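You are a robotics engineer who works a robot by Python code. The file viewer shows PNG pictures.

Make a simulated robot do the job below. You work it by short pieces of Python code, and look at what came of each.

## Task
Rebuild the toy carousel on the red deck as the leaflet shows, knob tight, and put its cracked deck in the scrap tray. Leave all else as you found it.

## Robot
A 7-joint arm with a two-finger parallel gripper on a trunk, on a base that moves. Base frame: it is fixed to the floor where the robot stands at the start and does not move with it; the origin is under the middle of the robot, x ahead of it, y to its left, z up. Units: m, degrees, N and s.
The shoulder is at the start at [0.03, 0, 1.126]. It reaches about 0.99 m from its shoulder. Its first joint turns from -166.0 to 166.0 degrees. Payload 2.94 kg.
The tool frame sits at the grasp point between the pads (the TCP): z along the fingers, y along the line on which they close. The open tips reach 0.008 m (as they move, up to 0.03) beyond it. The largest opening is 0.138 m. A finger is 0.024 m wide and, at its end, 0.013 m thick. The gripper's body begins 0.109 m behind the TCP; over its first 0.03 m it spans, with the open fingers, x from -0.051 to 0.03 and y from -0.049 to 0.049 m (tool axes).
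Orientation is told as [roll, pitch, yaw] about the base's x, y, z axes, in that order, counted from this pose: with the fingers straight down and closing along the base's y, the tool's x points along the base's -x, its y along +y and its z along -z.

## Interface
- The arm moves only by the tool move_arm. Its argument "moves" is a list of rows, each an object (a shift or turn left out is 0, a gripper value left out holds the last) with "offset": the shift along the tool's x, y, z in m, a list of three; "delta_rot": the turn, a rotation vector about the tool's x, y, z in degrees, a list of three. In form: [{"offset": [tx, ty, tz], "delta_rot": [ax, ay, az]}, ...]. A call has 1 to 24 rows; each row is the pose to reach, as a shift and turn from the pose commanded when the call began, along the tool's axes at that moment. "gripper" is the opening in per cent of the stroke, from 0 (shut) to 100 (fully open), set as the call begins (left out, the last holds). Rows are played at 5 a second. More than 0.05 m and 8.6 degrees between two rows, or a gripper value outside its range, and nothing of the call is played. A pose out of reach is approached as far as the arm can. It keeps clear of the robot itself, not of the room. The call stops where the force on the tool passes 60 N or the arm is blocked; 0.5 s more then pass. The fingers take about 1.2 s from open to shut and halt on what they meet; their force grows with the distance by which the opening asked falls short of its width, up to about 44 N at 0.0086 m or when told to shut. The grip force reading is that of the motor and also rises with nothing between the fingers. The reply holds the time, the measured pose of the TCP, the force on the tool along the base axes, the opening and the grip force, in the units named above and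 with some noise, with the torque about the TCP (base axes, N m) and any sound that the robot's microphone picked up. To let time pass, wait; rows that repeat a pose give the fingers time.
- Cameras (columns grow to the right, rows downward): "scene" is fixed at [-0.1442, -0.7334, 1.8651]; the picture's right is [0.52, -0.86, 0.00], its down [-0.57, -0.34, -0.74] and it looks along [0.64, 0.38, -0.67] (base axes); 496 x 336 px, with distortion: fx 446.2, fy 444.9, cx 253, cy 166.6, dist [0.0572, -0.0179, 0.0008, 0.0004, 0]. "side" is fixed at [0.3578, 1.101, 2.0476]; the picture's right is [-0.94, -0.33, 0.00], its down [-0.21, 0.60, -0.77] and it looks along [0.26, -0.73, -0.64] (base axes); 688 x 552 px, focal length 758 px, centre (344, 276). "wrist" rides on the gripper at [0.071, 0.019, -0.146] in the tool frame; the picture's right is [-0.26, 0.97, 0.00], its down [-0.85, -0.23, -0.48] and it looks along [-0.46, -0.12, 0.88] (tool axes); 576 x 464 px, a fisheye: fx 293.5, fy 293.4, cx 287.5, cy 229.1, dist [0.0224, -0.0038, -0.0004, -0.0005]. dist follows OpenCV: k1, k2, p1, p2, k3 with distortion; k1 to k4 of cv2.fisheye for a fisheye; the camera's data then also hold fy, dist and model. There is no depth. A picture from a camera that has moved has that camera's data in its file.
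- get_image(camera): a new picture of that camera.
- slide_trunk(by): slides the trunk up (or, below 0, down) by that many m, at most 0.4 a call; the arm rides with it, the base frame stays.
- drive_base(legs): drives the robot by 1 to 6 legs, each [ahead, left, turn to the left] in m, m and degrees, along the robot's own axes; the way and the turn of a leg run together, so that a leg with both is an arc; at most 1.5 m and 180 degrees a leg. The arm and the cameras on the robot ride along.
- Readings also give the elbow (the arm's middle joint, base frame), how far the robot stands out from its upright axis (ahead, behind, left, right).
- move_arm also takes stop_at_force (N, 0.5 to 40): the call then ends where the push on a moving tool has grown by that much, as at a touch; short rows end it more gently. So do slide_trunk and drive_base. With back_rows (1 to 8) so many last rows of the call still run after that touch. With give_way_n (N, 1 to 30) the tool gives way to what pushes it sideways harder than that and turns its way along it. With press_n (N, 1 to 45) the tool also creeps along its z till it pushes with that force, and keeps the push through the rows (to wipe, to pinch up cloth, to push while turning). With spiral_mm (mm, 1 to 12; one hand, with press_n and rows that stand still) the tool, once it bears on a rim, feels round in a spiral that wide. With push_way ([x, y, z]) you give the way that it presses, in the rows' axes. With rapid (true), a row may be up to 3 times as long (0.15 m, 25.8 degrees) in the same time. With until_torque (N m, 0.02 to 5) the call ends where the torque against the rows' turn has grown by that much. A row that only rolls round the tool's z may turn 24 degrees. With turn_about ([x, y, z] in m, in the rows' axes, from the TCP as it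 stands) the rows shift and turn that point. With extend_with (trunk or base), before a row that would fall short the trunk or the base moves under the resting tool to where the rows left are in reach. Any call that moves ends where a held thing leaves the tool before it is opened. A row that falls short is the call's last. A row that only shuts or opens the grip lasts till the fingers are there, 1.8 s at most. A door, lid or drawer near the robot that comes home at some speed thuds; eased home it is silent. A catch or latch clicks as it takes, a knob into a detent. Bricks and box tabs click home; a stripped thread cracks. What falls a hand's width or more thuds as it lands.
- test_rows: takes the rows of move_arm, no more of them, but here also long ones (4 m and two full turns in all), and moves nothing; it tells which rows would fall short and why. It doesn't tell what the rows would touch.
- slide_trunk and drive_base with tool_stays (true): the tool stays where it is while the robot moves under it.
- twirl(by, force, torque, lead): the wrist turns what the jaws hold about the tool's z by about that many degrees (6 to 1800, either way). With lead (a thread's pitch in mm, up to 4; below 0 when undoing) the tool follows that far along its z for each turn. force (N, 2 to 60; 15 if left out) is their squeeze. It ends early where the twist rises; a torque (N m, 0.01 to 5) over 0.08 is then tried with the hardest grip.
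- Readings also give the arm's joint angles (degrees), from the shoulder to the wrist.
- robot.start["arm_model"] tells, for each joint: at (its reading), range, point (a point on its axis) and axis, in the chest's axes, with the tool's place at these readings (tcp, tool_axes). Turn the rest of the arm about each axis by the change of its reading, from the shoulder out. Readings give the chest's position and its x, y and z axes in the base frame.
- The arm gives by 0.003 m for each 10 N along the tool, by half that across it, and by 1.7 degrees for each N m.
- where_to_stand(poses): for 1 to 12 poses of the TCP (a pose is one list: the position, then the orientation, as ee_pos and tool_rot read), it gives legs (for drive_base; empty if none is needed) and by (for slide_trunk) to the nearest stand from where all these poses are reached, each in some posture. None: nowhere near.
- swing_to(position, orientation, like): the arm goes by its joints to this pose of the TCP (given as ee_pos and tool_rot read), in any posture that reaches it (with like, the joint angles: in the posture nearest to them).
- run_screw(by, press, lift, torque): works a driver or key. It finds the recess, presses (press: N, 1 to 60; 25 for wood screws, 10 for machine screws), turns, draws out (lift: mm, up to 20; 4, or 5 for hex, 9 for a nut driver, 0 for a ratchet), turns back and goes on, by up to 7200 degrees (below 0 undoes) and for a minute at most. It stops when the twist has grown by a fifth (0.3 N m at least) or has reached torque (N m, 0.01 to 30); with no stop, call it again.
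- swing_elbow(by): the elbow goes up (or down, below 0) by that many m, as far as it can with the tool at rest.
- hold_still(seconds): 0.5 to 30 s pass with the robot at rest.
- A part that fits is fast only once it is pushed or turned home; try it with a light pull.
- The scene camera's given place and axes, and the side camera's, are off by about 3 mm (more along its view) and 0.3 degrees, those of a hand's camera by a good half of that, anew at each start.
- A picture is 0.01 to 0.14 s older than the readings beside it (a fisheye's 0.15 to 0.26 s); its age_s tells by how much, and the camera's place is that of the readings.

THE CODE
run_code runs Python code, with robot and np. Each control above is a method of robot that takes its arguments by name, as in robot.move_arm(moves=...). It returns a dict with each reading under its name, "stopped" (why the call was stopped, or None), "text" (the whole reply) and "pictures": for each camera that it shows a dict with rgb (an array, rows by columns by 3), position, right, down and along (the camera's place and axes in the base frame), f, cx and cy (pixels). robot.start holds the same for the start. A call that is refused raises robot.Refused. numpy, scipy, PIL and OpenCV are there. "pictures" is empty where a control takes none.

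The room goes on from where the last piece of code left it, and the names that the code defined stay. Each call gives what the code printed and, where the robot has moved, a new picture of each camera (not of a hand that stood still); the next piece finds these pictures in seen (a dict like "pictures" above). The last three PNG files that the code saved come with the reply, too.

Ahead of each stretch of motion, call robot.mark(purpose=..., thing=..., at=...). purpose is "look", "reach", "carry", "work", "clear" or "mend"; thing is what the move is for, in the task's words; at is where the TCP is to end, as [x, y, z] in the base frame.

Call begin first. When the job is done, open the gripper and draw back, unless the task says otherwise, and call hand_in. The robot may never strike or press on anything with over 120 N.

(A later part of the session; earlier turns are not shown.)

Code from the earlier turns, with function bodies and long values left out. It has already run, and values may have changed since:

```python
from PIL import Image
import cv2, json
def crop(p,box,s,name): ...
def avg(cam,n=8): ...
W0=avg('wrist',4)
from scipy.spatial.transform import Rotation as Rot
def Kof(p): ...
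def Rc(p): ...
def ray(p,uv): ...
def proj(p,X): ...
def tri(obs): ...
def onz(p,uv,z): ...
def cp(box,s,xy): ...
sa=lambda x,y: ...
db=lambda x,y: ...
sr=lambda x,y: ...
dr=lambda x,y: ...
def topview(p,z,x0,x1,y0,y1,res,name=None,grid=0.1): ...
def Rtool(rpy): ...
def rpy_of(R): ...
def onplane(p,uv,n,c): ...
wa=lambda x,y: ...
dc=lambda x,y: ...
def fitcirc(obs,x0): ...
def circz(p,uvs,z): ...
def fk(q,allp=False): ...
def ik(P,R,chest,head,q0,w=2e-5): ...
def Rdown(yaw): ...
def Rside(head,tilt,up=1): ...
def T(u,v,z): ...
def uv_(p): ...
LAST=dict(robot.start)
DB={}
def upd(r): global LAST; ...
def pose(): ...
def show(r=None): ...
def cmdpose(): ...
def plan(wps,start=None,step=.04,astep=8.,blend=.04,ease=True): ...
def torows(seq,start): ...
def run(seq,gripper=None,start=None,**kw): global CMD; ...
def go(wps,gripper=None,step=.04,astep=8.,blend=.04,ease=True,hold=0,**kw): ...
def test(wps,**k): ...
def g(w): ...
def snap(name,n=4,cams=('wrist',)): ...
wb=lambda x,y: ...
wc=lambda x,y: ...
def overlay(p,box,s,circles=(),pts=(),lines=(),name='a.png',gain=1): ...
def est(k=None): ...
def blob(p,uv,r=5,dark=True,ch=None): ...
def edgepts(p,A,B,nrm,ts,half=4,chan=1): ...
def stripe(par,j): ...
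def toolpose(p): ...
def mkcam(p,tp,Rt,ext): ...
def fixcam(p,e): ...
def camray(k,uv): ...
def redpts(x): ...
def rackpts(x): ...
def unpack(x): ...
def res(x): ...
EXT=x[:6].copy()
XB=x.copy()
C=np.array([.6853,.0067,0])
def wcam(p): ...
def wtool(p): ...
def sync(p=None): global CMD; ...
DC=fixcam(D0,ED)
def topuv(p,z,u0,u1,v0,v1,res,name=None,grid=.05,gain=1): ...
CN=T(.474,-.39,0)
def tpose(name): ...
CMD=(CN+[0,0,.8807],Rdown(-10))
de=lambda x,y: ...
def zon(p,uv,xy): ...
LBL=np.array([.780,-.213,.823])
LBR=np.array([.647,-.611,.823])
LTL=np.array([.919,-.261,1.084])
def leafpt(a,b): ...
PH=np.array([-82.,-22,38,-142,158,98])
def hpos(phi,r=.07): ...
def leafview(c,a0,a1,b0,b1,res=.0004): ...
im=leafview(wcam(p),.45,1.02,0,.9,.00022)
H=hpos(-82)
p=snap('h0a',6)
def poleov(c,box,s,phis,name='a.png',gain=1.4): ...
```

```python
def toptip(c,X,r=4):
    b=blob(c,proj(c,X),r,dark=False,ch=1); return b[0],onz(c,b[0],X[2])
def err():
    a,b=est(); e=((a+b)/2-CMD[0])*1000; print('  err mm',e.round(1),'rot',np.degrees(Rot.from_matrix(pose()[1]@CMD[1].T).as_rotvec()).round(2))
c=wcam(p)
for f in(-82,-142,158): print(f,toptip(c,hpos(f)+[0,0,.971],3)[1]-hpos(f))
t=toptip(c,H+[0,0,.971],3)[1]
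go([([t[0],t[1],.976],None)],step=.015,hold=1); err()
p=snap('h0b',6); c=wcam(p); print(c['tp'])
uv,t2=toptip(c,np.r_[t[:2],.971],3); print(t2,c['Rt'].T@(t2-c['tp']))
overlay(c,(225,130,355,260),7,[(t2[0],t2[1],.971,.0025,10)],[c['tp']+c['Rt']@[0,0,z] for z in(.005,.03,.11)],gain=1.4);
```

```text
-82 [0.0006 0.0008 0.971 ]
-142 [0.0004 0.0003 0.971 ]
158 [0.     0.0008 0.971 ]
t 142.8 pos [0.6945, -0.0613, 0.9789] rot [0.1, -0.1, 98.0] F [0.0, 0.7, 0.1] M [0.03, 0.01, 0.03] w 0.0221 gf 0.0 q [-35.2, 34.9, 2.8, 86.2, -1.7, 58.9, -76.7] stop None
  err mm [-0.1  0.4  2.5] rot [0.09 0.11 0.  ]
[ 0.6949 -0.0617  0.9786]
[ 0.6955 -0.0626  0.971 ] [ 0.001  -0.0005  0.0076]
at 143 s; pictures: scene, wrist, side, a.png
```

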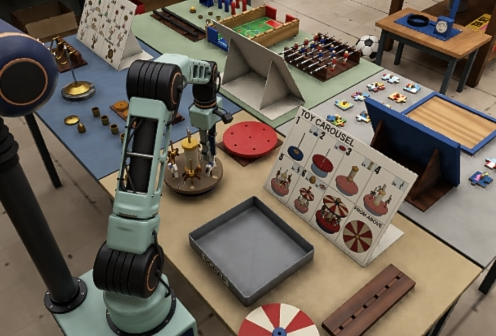

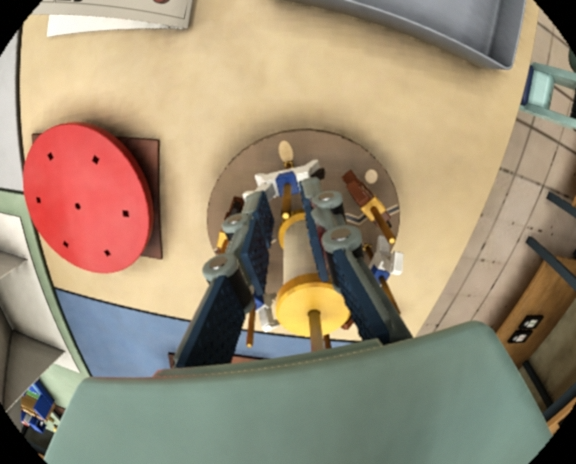

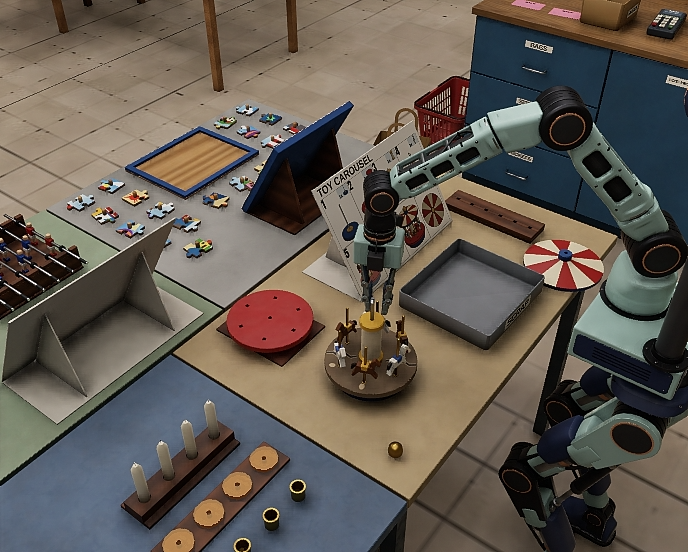

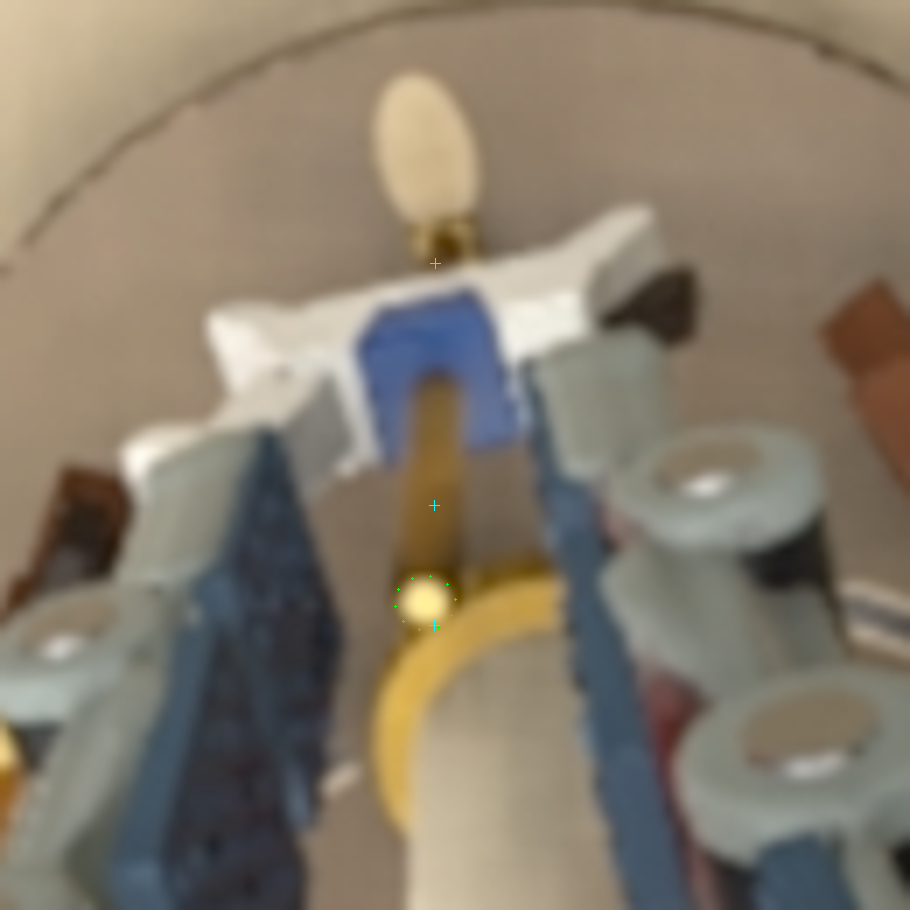

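```python
run([CMD],gripper=0); show()
p=snap('h0c',4)
robot.mark(purpose='carry',thing='white horse',at=[.652,-.701,.95])
go([(CMD[0]+[0,0,.022],None)],step=.005,ease=False,hold=2,stop_at_force=6)
p2=snap('h0d',6,('wrist','side'))
i1=overlay(p,(235,130,345,240),6,name=None,gain=1.4); i2=overlay(p2,(235,130,345,240),6,name=None,gain=1.4)
Image.fromarray(np.hstack([i1,i2])).save('a.png')
crop(DB['h0d_si'],(310,270,440,410),7,'b.png')
```

```text
t 143.5 pos [0.694, -0.0613, 0.9789] rot [0.2, -0.1, 98.1] F [-1.0, -0.5, 0.5] M [-0.03, 0.13, 0.01] w 0.0063 gf 42.6 q [-35.2, 35.0, 2.8, 86.1, -1.7, 59.1, -76.8] stop None
    ['mean force: [-0.45, -0.15, -0.03]']
t 145.1 pos [0.6966, -0.0618, 0.9989] rot [0.1, -0.3, 98.0] F [0.2, 0.7, 0.1] M [0.06, 0.0, -0.02] w 0.0063 gf 42.8 q [-35.1, 33.6, 3.0, 84.6, -1.7, 61.9, -76.8] stop None
    ['mean force: [0.17, -0.05, -0.11]']
at 145 s; pictures: scene, wrist, side, a.png, b.png
```

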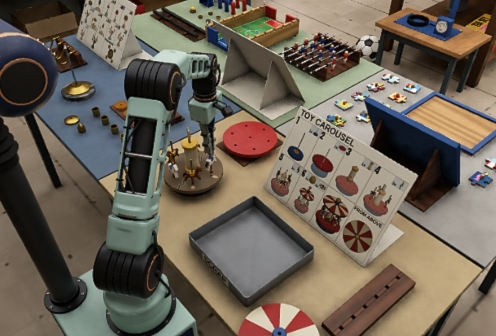

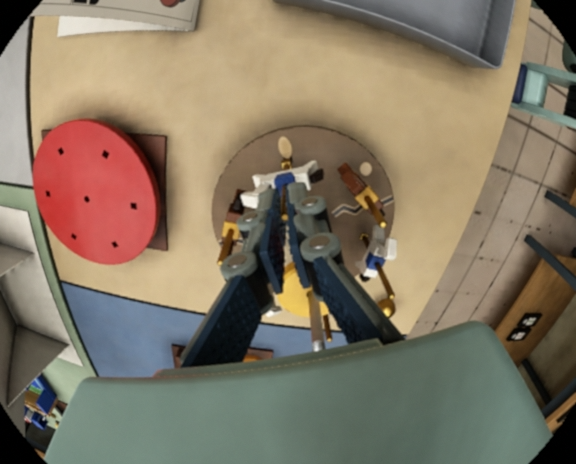

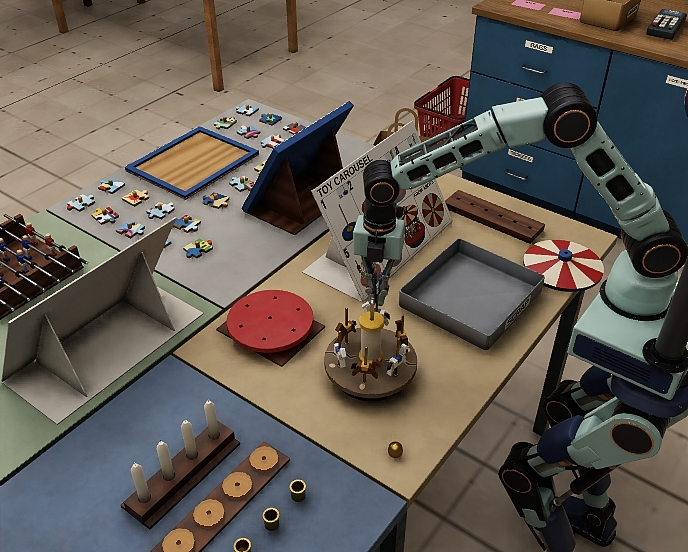

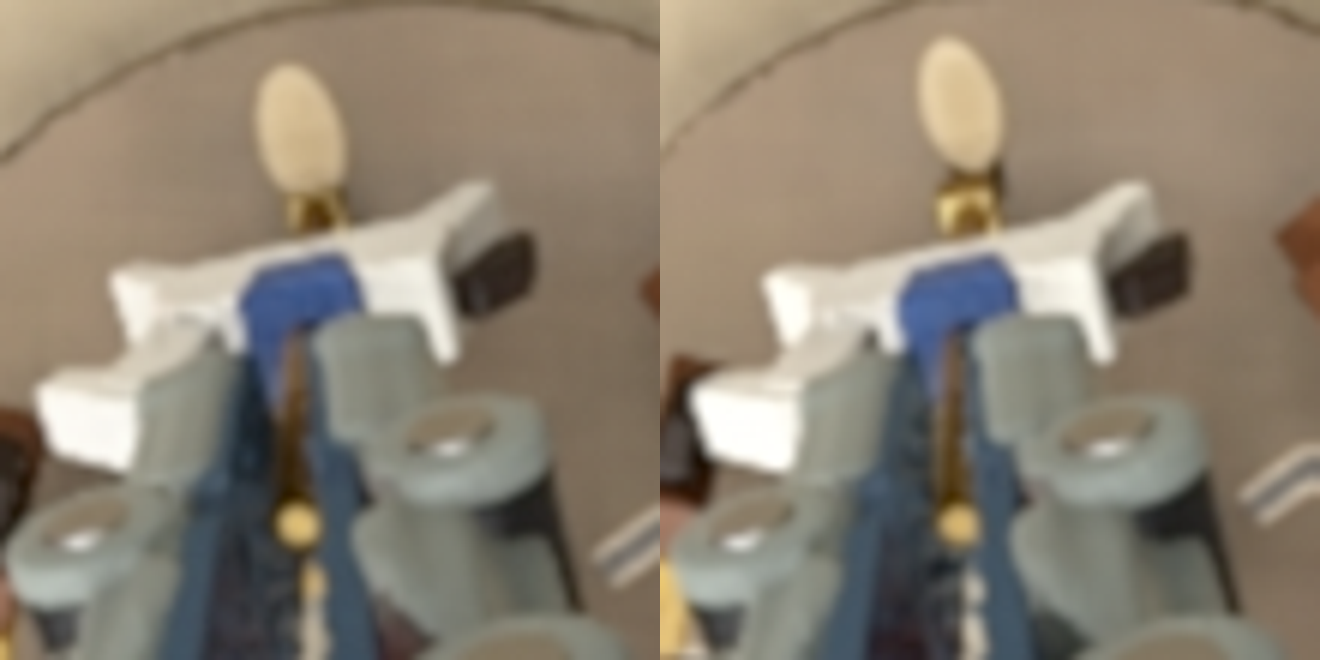

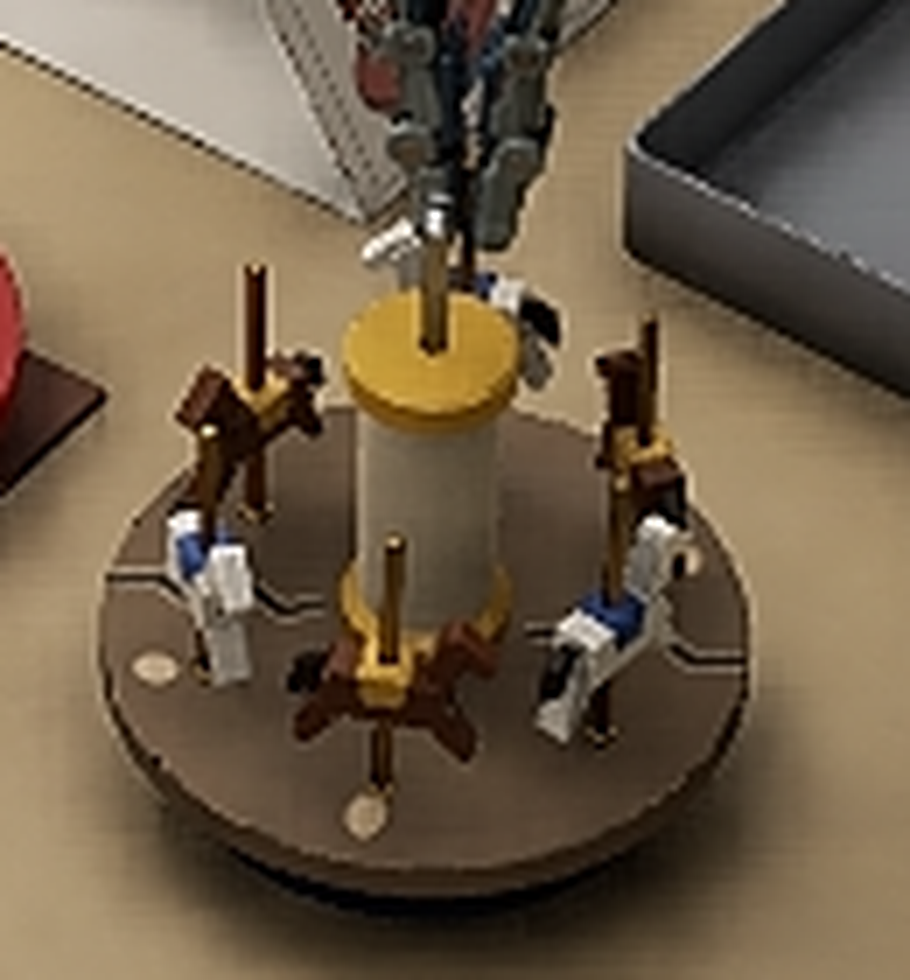

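```python
RK=rackpts(XB[23:28]); RK[:,2]=0; YR=-18.8
go([(CMD[0]+[0,0,.03],None),(T(.70,.03,1.045),Rdown(80)),(T(.775,-.38,1.045),Rdown(-8)),(RK[0]+[0,0,1.03],Rdown(YR)),(RK[0]+[0,0,1.0],Rdown(YR))],blend=.03)
go([(RK[0]+[0,0,.98],None)],step=.008,hold=1); err()
p=snap('r0a',8,('wrist','side','scene')); c=wcam(p); print(c['tp'])
overlay(c,(200,10,380,230),5,[],[r+[0,0,.84] for r in RK],gain=1.5);
crop(DB['r0a_si'],(420,130,520,230),9,'b.png')
```

```text
t 149.6 pos [0.6504, -0.7012, 1.0] rot [-0.2, -0.1, -18.7] F [-0.2, 0.9, -0.2] M [0.01, -0.07, -0.01] w 0.0063 gf 42.7 q [15.0, 54.0, -26.5, 51.8, 21.5, 78.0, -34.4] stop None
t 150.8 pos [0.6519, -0.7002, 0.9815] rot [-0.2, -0.1, -18.7] F [0.7, 0.6, 0.0] M [-0.01, 0.0, 0.01] w 0.0063 gf 42.8 q [14.7, 54.8, -26.0, 53.6, 21.6, 75.4, -34.6] stop None
  err mm [0.3 1.7 0.9] rot [-0.22 -0.03  0.1 ]
[ 0.6523 -0.7006  0.9812]
at 151 s; pictures: scene, wrist, side, a.png, b.png
```

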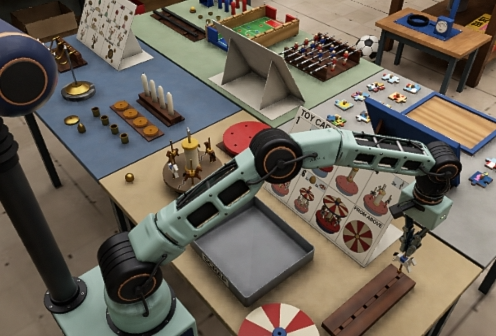

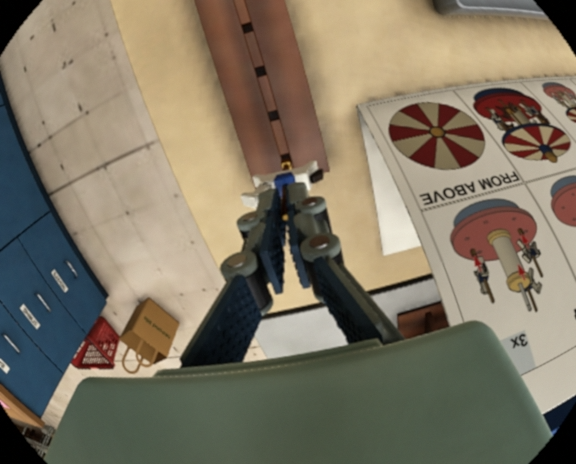

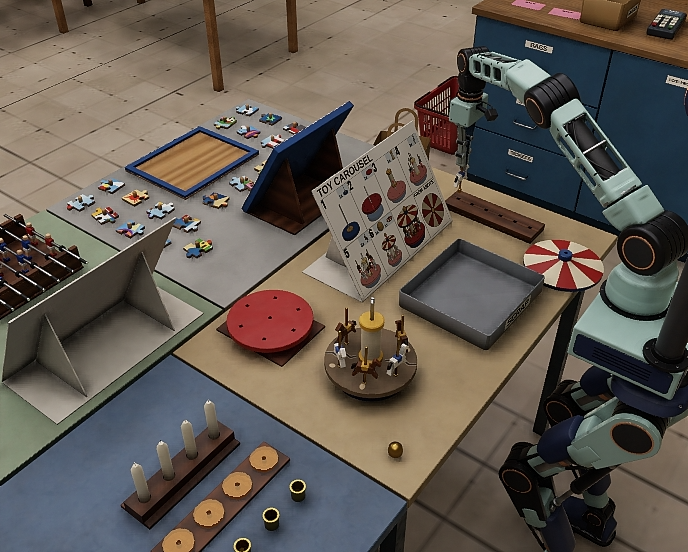

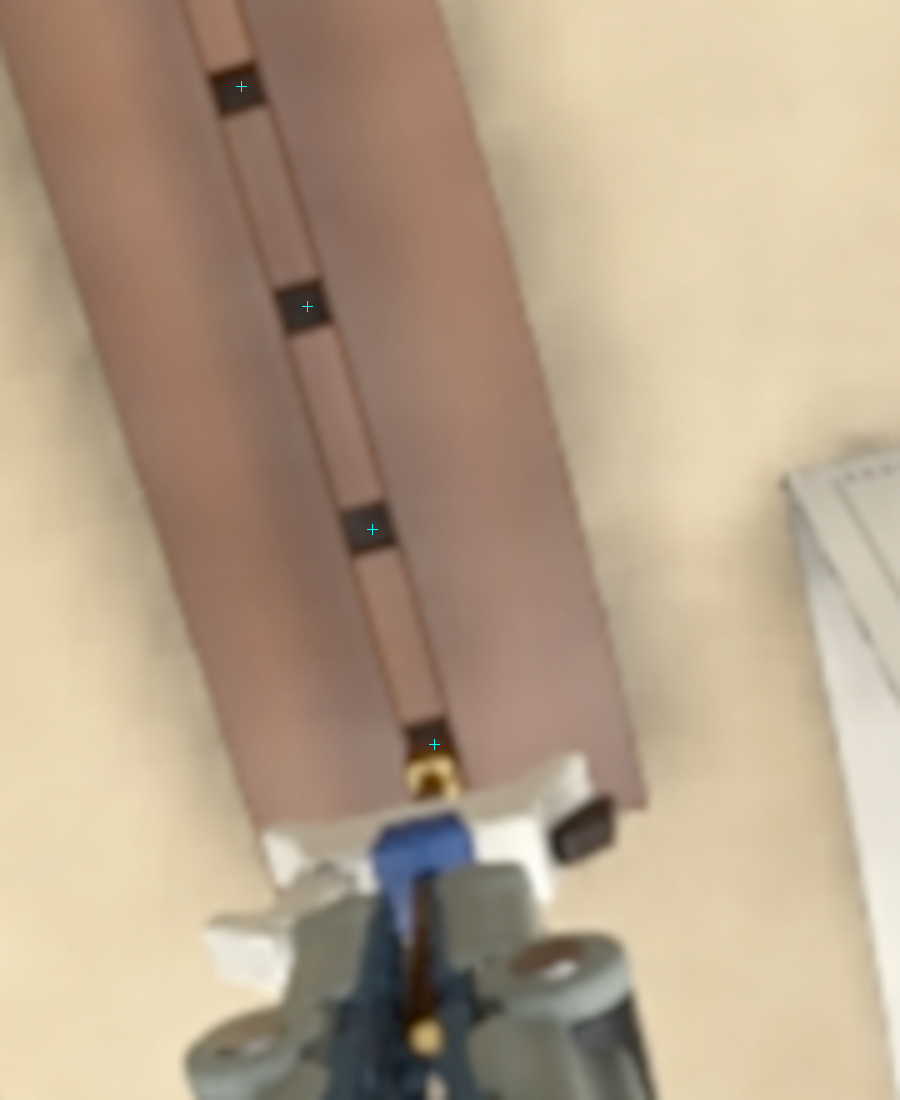

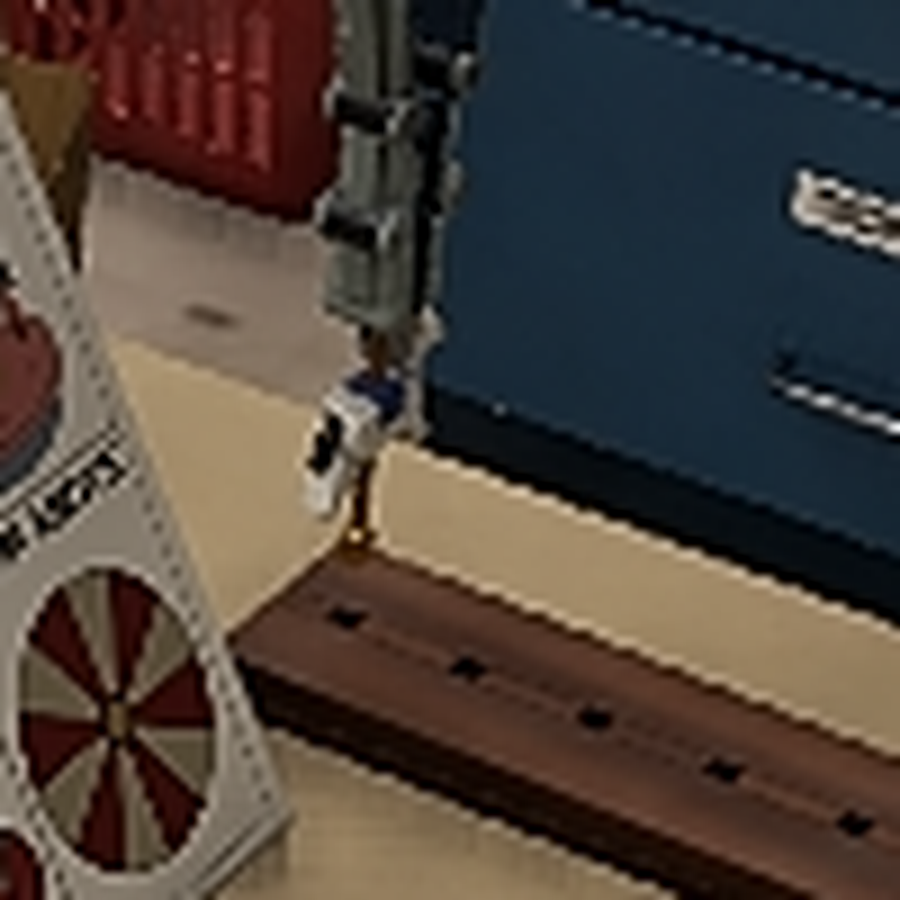

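```python
def sq(cen,half,ex,ey):
    cs=[cen+a*half*ex+b*half*ey for a,b in[(1,1),(1,-1),(-1,-1),(-1,1)]]; return [(cs[i],cs[(i+1)%4]) for i in range(4)]
def holecen(c,X,r=8):
    # centre of a dark square hole
    im=c['rgb'][...,0].astype(float); uv=proj(c,X)
    for it in range(3):
        iu,iv=int(round(uv[0])),int(round(uv[1]))
        if iu-r<0 or iv-r<0 or iu+r>=576 or iv+r>=464: return None
        w=im[iv-r:iv+r+1,iu-r:iu+r+1]; yy,xx=np.mgrid[-r:r+1,-r:r+1]; rad=np.hypot(xx,yy)
        bg=np.median(w[(rad>r-1)&(rad<=r+.5)]); lo=np.percentile(w[rad<3],60); con=bg-lo
        if con<25: return None
        ww=np.clip((bg-w-.3*con)/(.4*con),0,1)*(rad<=r); uv=np.array([iu+(ww*xx).sum()/ww.sum(),iv+(ww*yy).sum()/ww.sum()])
    return uv,ww.sum(),con
for i in(1,2,3):
    h=holecen(c,RK[i]+[0,0,.84]); X=onz(c,h[0],.84); print(i,h,X-RK[i],np.sqrt(h[1])*np.linalg.norm(X-c['position'])/293)
def footov(p,ft,box=(270,148,306,184),s=18,extra=()):
    w=wtool(p); return overlay(w,box,s,lines=sq(np.array(ft),.004,np.eye(3)[0],np.eye(3)[1])+list(extra),name=None,gain=1.5)
ft=[.001,.0008,.111]
Image.fromarray(np.hstack([footov(DB['h0c_wr'],ft,s=12),footov(DB['h0d_wr'],ft,s=12),footov(p,ft,s=12)])).save('a.png')
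dd=lambda x,y:cp((420,130),9,(x,y))
print(zon(DC,dd(357,537),RK[0]),zon(DC,dd(356,558),RK[0]),zon(DC,dd(346,616),RK[0]))
```

```text
1 (array([273.1865, 115.2692]), np.float64(97.59328358208955), np.float64(67.0)) [-0.0005 -0.0007  0.84  ] 0.009747598426968684
2 (array([260.1308,  70.8823]), np.float64(100.54032258064517), np.float64(77.5)) [-0.0004 -0.0007  0.84  ] 0.009867792037426599
3 (array([247.0694,  27.443 ]), np.float64(94.74834437086093), np.float64(75.5)) [ 0.0001 -0.0009  0.84  ] 0.009780505215783388
(np.float64(0.8676087869935576), np.float64(0.00068372282823637)) (np.float64(0.8598344279859054), np.float64(0.0011213398957309953)) (np.float64(0.8379065131001897), np.float64(9.347361192124534e-05))
at 151 s; pictures: a.png
```

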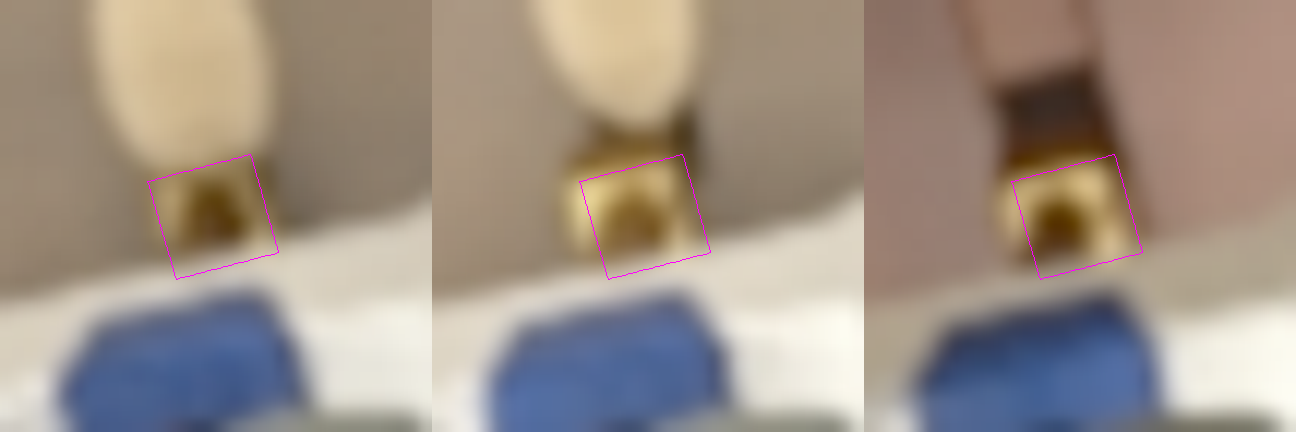

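```python
ZR=.8385
def rackhole(c,i,use=None):
    ds=[]
    for j in (use if use is not None else range(i+1,min(i+3,6))):
        h=holecen(c,RK[j]+[0,0,ZR])
        if h and 50<h[1]<170: ds.append(onz(c,h[0],ZR)-RK[j]-[0,0,ZR])
    print('  hole offsets mm',(np.array(ds)[:,:2]*1000).round(1).tolist())
    return RK[i]+[0,0,ZR]+np.mean(ds,0)
def footw(c,ft): return c['tp']+c['Rt']@np.array(ft)
ft=np.array([.0013,-.0001,.113])
hole=rackhole(c,0); d=hole-footw(c,ft); print('delta',d)
go([(CMD[0]+[d[0],d[1],-.017],None)],step=.006,hold=1); err()
p=snap('r0b',8); c=wcam(p)
hole=rackhole(c,0); d=hole-footw(c,ft); print('delta',d)
def holesq(c,hole,half,yaw):
    ht=c['Rt'].T@(hole-c['tp']); R_=c['Rt'].T@Rdown(yaw); return sq(ht,half,R_[:,0],R_[:,1])
Image.fromarray(np.hstack([footov(p,ft,s=16,extra=holesq(c,hole,.0049,YR)),overlay(wtool(p),(270,148,306,184),16,name=None,gain=1.5)])).save('a.png')
```

```text
hole offsets mm [[-0.4, -0.8], [-0.5, -0.8]]
delta [ 0.0005 -0.0014 -0.0297]
t 152.1 pos [0.6526, -0.7029, 0.9627] rot [-0.2, -0.1, -18.7] F [0.6, -0.3, -1.2] M [0.02, 0.02, 0.0] w 0.0063 gf 42.6 q [15.0, 56.3, -25.6, 53.5, 21.8, 73.9, -34.7] stop None
  err mm [ 1.2  0.2 -0.1] rot [-0.22 -0.03  0.1 ]
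  hole offsets mm [[-0.2, -0.1], [0.1, -0.2]]
delta [-0.0005  0.0009 -0.0113]
at 152 s; pictures: scene, wrist, side, a.png
```

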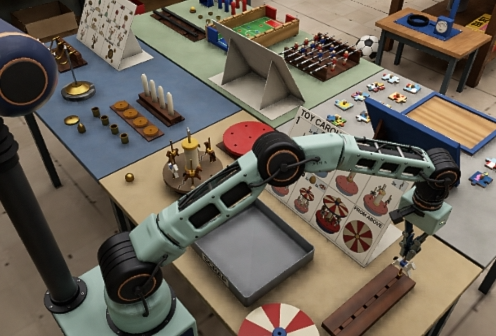

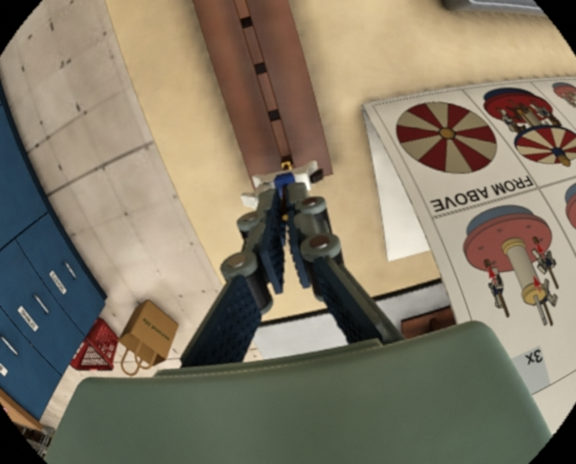

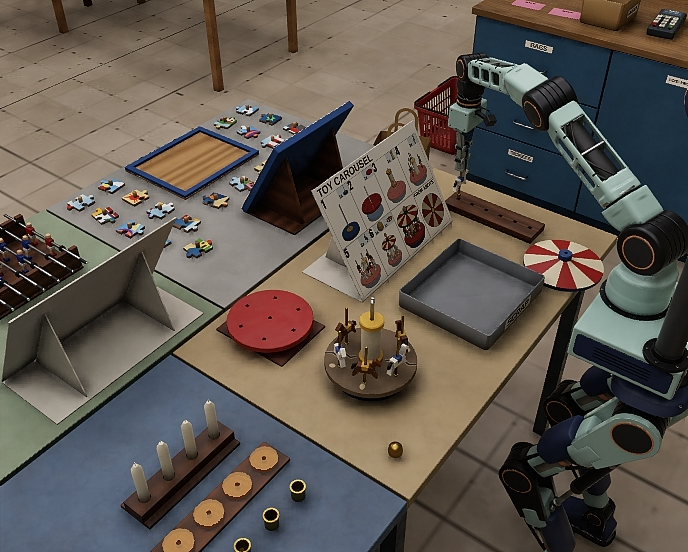

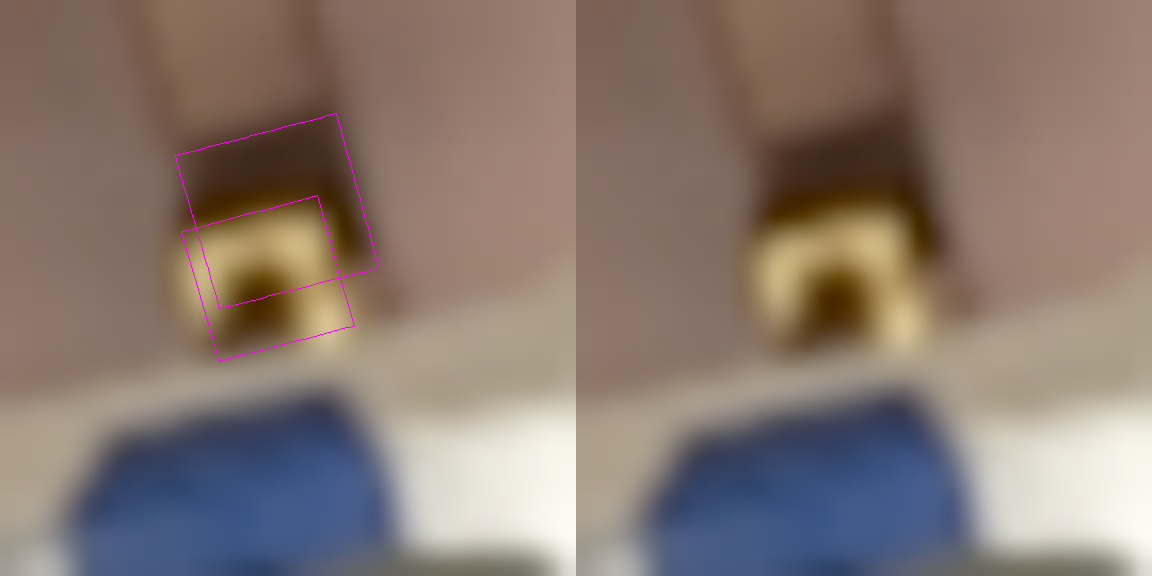

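```python
ZB=.0005   # measured minus commanded height
def push(dxy,depth,force=2.5,first=.0005,step=.003):
    global CMD
    p0,R_=CMD; a=p0+[dxy[0],dxy[1],-first]; n=int(np.ceil((depth-first)/step))
    seq=[(a,R_)]+[(a-[0,0,(depth-first)*(i+1)/n],R_) for i in range(n)]
    r=run(seq,None,(p0,R_),stop_at_force=force)
    if r['stopped']:
        e=est(); CMD=(np.array([a[0],a[1],(e[0][2]+e[1][2])/2-ZB]),R_)
    print('  push: went',round(p0[2]-CMD[0][2],4),'stopped',bool(r['stopped']),'pos',r['ee_pos'],'F',r['force'],'M',r['moment'],'w',r['grip_width'],'t',r['time'], [l for l in r['text'].split('\n') if 'sound' in l or 'click' in l or 'thud' in l])
    return r
r=push([-.0005,.0008],.024)
p=snap('r0c',8,('wrist','side')); c=wcam(p)
hole=rackhole(c,0); d=hole-footw(c,ft); print('delta',d)
Image.fromarray(np.hstack([footov(p,ft,s=16,extra=holesq(c,hole,.0049,YR)),overlay(wtool(p),(270,148,306,184),16,name=None,gain=1.5)])).save('a.png')
crop(DB['r0c_si'],(420,130,520,230),9,'b.png')
```

```text
push: went 0.0166 stopped True pos [0.6526, -0.702, 0.9476] F [-0.1, 0.6, 0.9] M [0.02, 0.03, -0.02] w 0.0063 t 154.3 []
  hole offsets mm [[-0.3, -0.5], [-0.3, -0.3]]
delta [0.0003 0.0002 0.004 ]
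at 154 s; pictures: scene, wrist, side, a.png, b.png
```

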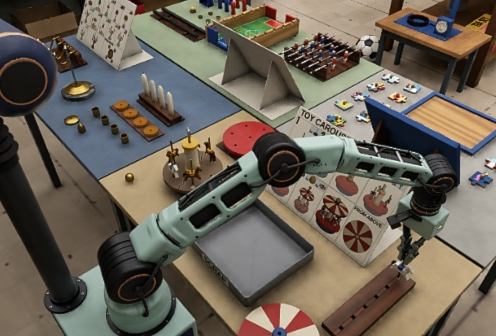

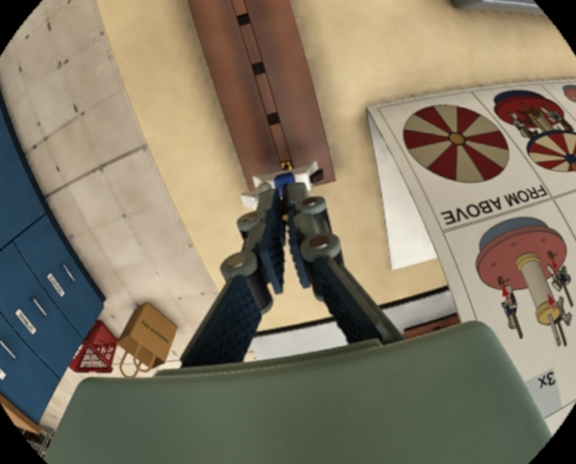

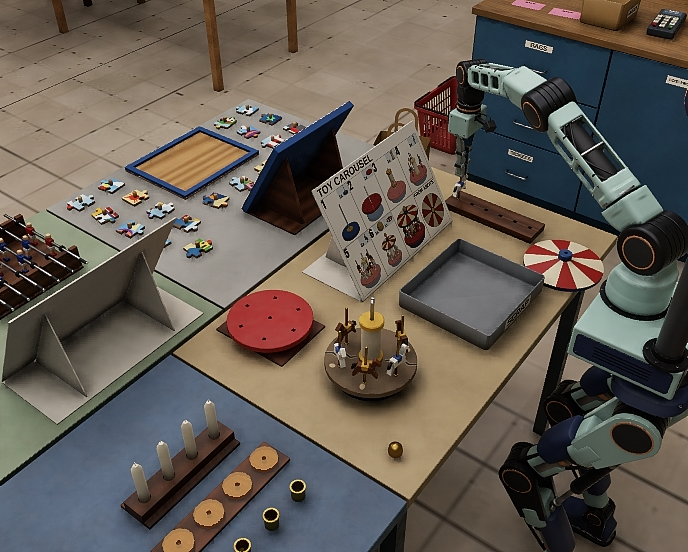

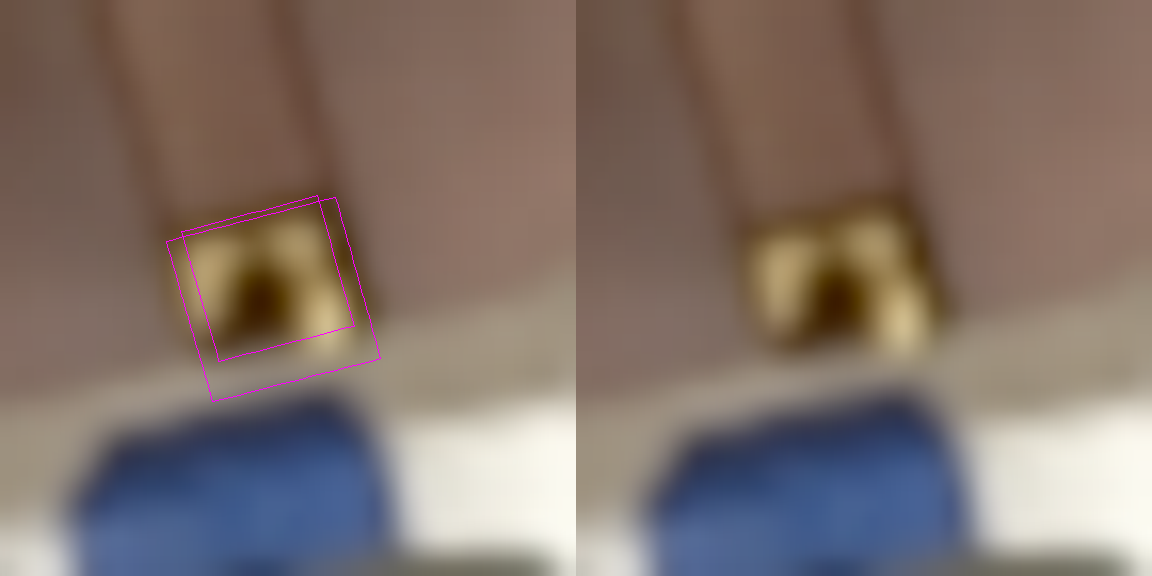

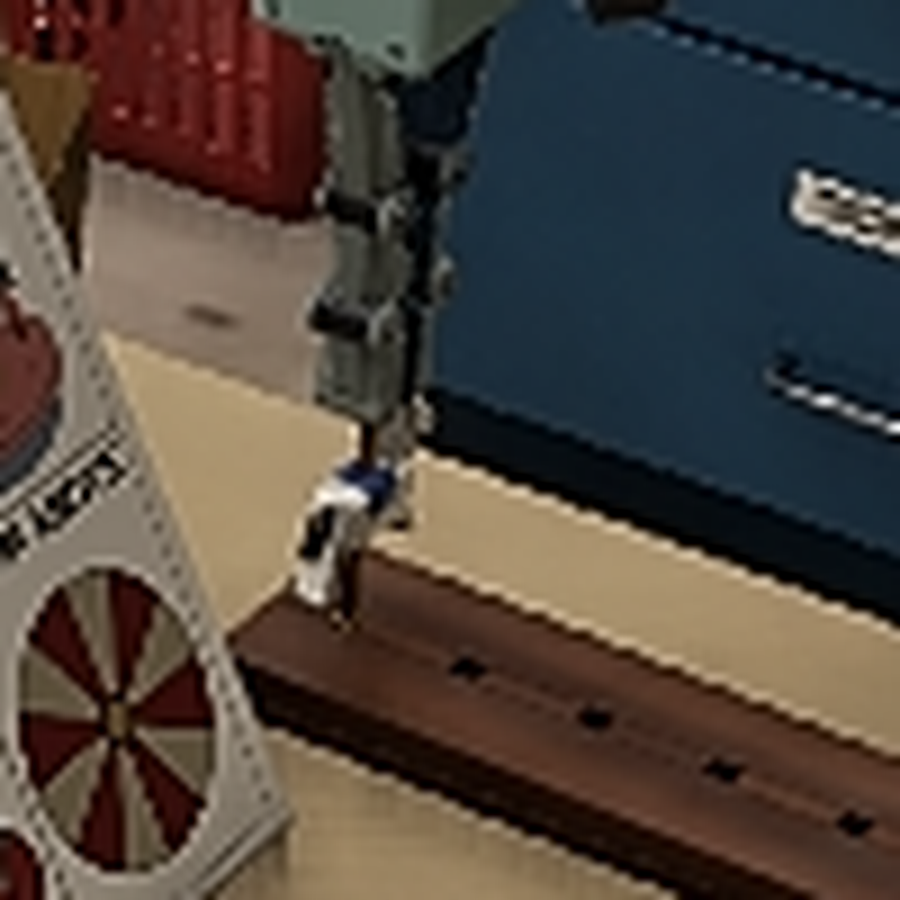

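```python
RACKED={0:dict(col='white',cam='out',cmd=CMD,tp=c['tp'])}
def release(thing,up=.045,w=.022):
    robot.mark(purpose='clear',thing=thing,at=list(CMD[0]+[0,0,up]))
    run([CMD],gripper=g(w))
    return CMD[0]+[0,0,up]
a=release('white horse')
H=hpos(-21.3)
robot.mark(purpose='reach',thing='brown horse',at=list(H+[0,0,.977]))
go([(a,None),(T(.77,-.36,1.03),Rdown(-19.5)),(T(.73,.10,1.035),Rdown(-21)),(H+[0,0,1.012],Rdown(-21.3))],blend=.025,hold=1); err()
p=snap('h1a',6,('wrist','side')); c=wcam(p)
t=toptip(c,H+[0,0,.971],3)[1]; print(t-H)
poleov(c,(170,20,400,250),4,PH[1:]+.7);
crop(DB['h1a_si'],(420,130,520,230),7,'b.png')
```

```text
t 159.5 pos [0.7493, -0.0186, 1.0145] rot [0.0, 0.1, -21.4] F [-0.5, 0.2, 0.6] M [-0.02, 0.0, -0.02] w 0.0221 gf 0.1 q [-49.3, 45.2, -18.8, 64.0, 13.9, 72.9, 35.8] stop None
  err mm [-0.5  0.6  1.9] rot [ 0.04  0.09 -0.1 ]
[-0.0013 -0.0025  0.971 ]
at 159 s; pictures: scene, wrist, side, a.png, b.png
```

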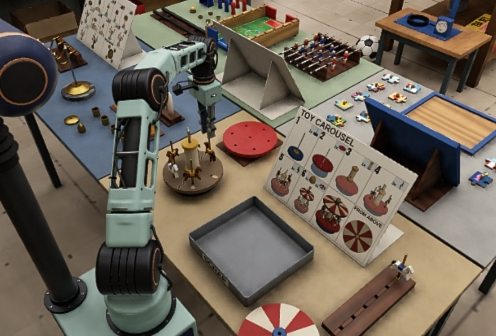

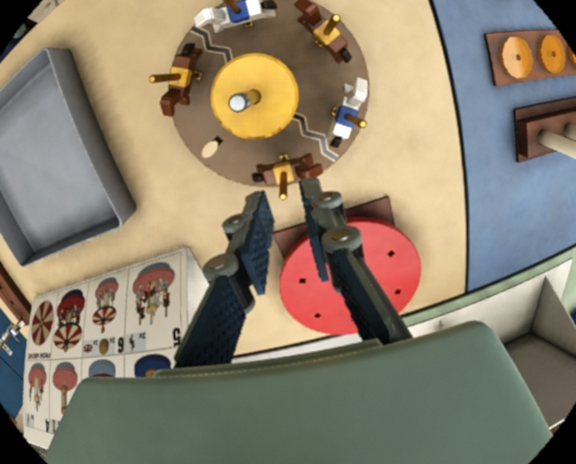

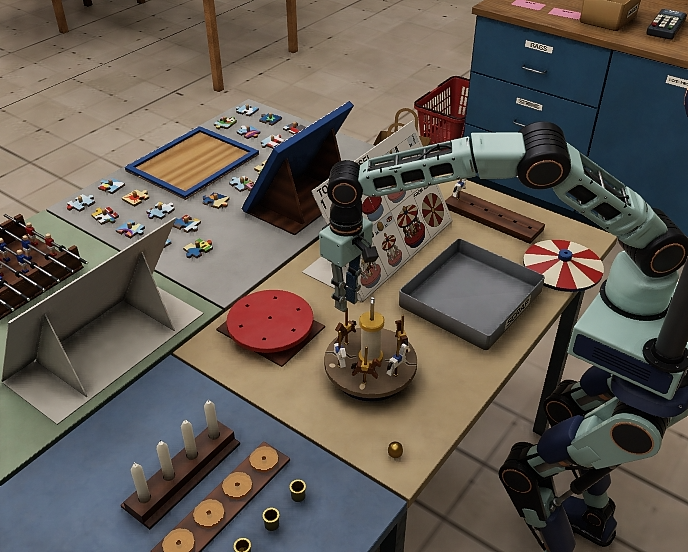

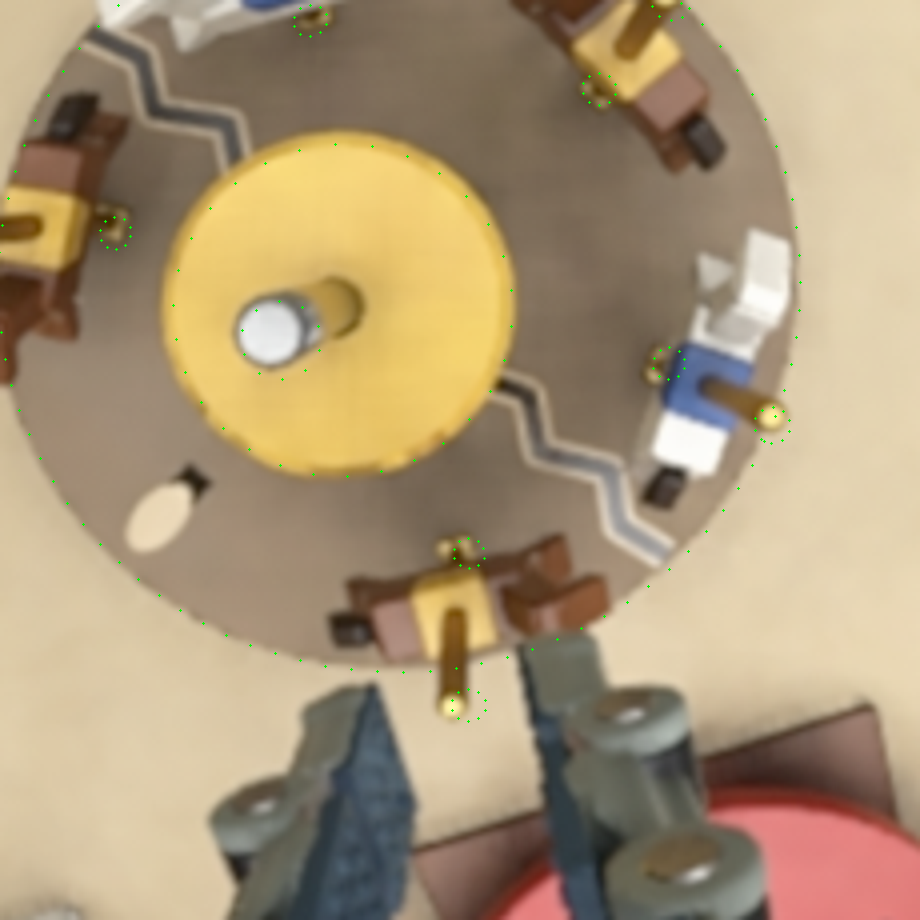

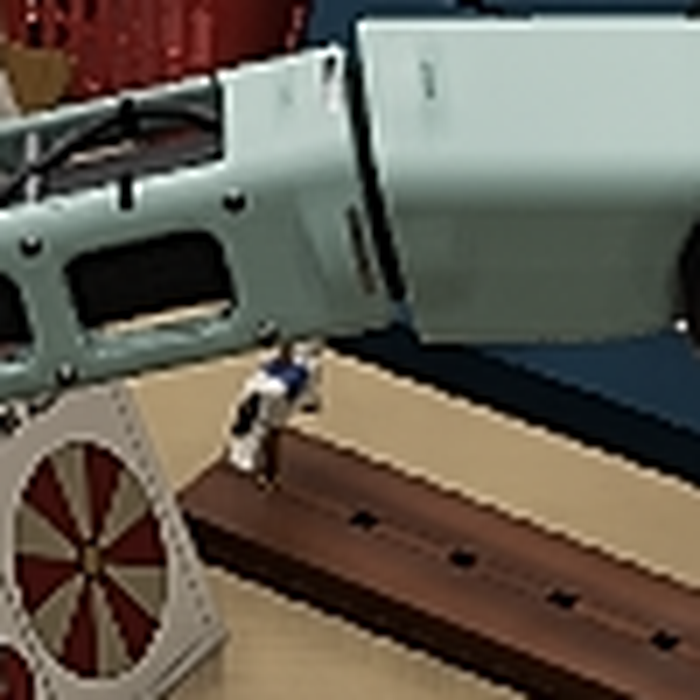

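```python
def pick(c,t,z,thing,dest,lift=.018,yaw=None):
    d=t-c['tp']; R_=CMD[1] if yaw is None else Rdown(yaw)
    go([([CMD[0][0]+d[0],CMD[0][1]+d[1],z+.02],R_),([CMD[0][0]+d[0],CMD[0][1]+d[1],z],None)],step=.018,blend=.006,hold=1); err()
    run([CMD],gripper=0); show(); zg=np.mean([e[2] for e in est()])
    assert .004<LAST['grip_width']<.009
    robot.mark(purpose='carry',thing=thing,at=list(dest))
    r=go([(CMD[0]+[0,0,lift],None)],step=.005,ease=False,stop_at_force=6)
    assert not r['stopped']
    return zg
def hover_rack(i,via,zg,name):
    zh=ZR+(.124+zg-.9787)+.0045
    go(via+[(RK[i]+[0,0,1.035],Rdown(YR)),(RK[i]+[0,0,zh+.015],Rdown(YR))],blend=.025)
    go([(RK[i]+[0,0,zh-ZB],None)],step=.006,hold=1); err()
    p=snap(name,8); return p,wcam(p)
zg=pick(c,t,.977,'brown horse',RK[1]+[0,0,.948])
p,c=hover_rack(1,[(CMD[0]+[0,0,.035],None),(T(.735,.08,1.045),Rdown(-20)),(T(.77,-.38,1.045),Rdown(YR))],zg,'r1a')
ft=np.array([.0013,-.0001,.113+zg-.9787])
def look(p,c,i,ft,use=None,half=.0049):
    hole=rackhole(c,i,use); d=hole-footw(c,ft); print('delta',d)
    Image.fromarray(np.hstack([footov(p,ft,s=16,extra=holesq(c,hole,half,YR)),overlay(wtool(p),(270,148,306,184),16,name=None,gain=1.5)])).save('a.png')
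    return d
d=look(p,c,1,ft)
```

```text
t 160.8 pos [0.75, -0.0205, 0.9779] rot [0.0, 0.1, -21.4] F [-0.1, 0.0, 0.6] M [-0.02, 0.01, 0.03] w 0.0221 gf 0.0 q [-49.1, 46.8, -18.2, 67.2, 14.2, 68.2, 35.2] stop None
  err mm [0.2 1.3 0.5] rot [ 0.04  0.09 -0.1 ]
t 161.5 pos [0.75, -0.0205, 0.9778] rot [0.0, 0.1, -21.4] F [0.2, 0.7, -0.9] M [-0.02, -0.02, -0.02] w 0.0057 gf 42.1 q [-49.1, 46.8, -18.2, 67.2, 14.2, 68.2, 35.2] stop None
    ['mean force: [0.35, -0.19, 0.18]']
t 162.7 pos [0.7501, -0.02, 0.9964] rot [0.0, 0.1, -21.4] F [-0.4, 0.8, -0.2] M [0.0, -0.03, 0.01] w 0.0057 gf 42.9 q [-49.0, 45.9, -18.3, 65.5, 13.9, 70.6, 35.6] stop None
t 167.4 pos [0.61, -0.6884, 0.9796] rot [-0.2, -0.1, -18.6] F [-0.5, -0.2, -0.2] M [0.02, 0.02, 0.03] w 0.0057 gf 42.8 q [13.5, 47.4, -26.4, 68.0, 20.4, 68.8, -38.2] stop None
t 168.5 pos [0.6103, -0.6867, 0.9664] rot [-0.2, -0.1, -18.7] F [0.4, 0.0, 0.0] M [0.0, 0.01, -0.01] w 0.0057 gf 43.0 q [13.5, 48.1, -26.0, 69.0, 20.6, 67.1, -38.3] stop None
  err mm [1.4 0.  0.9] rot [-0.22 -0.03  0.1 ]
  hole offsets mm [[-0.6, 0.4], [-0.3, 0.4]]
delta [-0.0004 -0.0001 -0.0158]
at 169 s; pictures: scene, wrist, side, a.png
```

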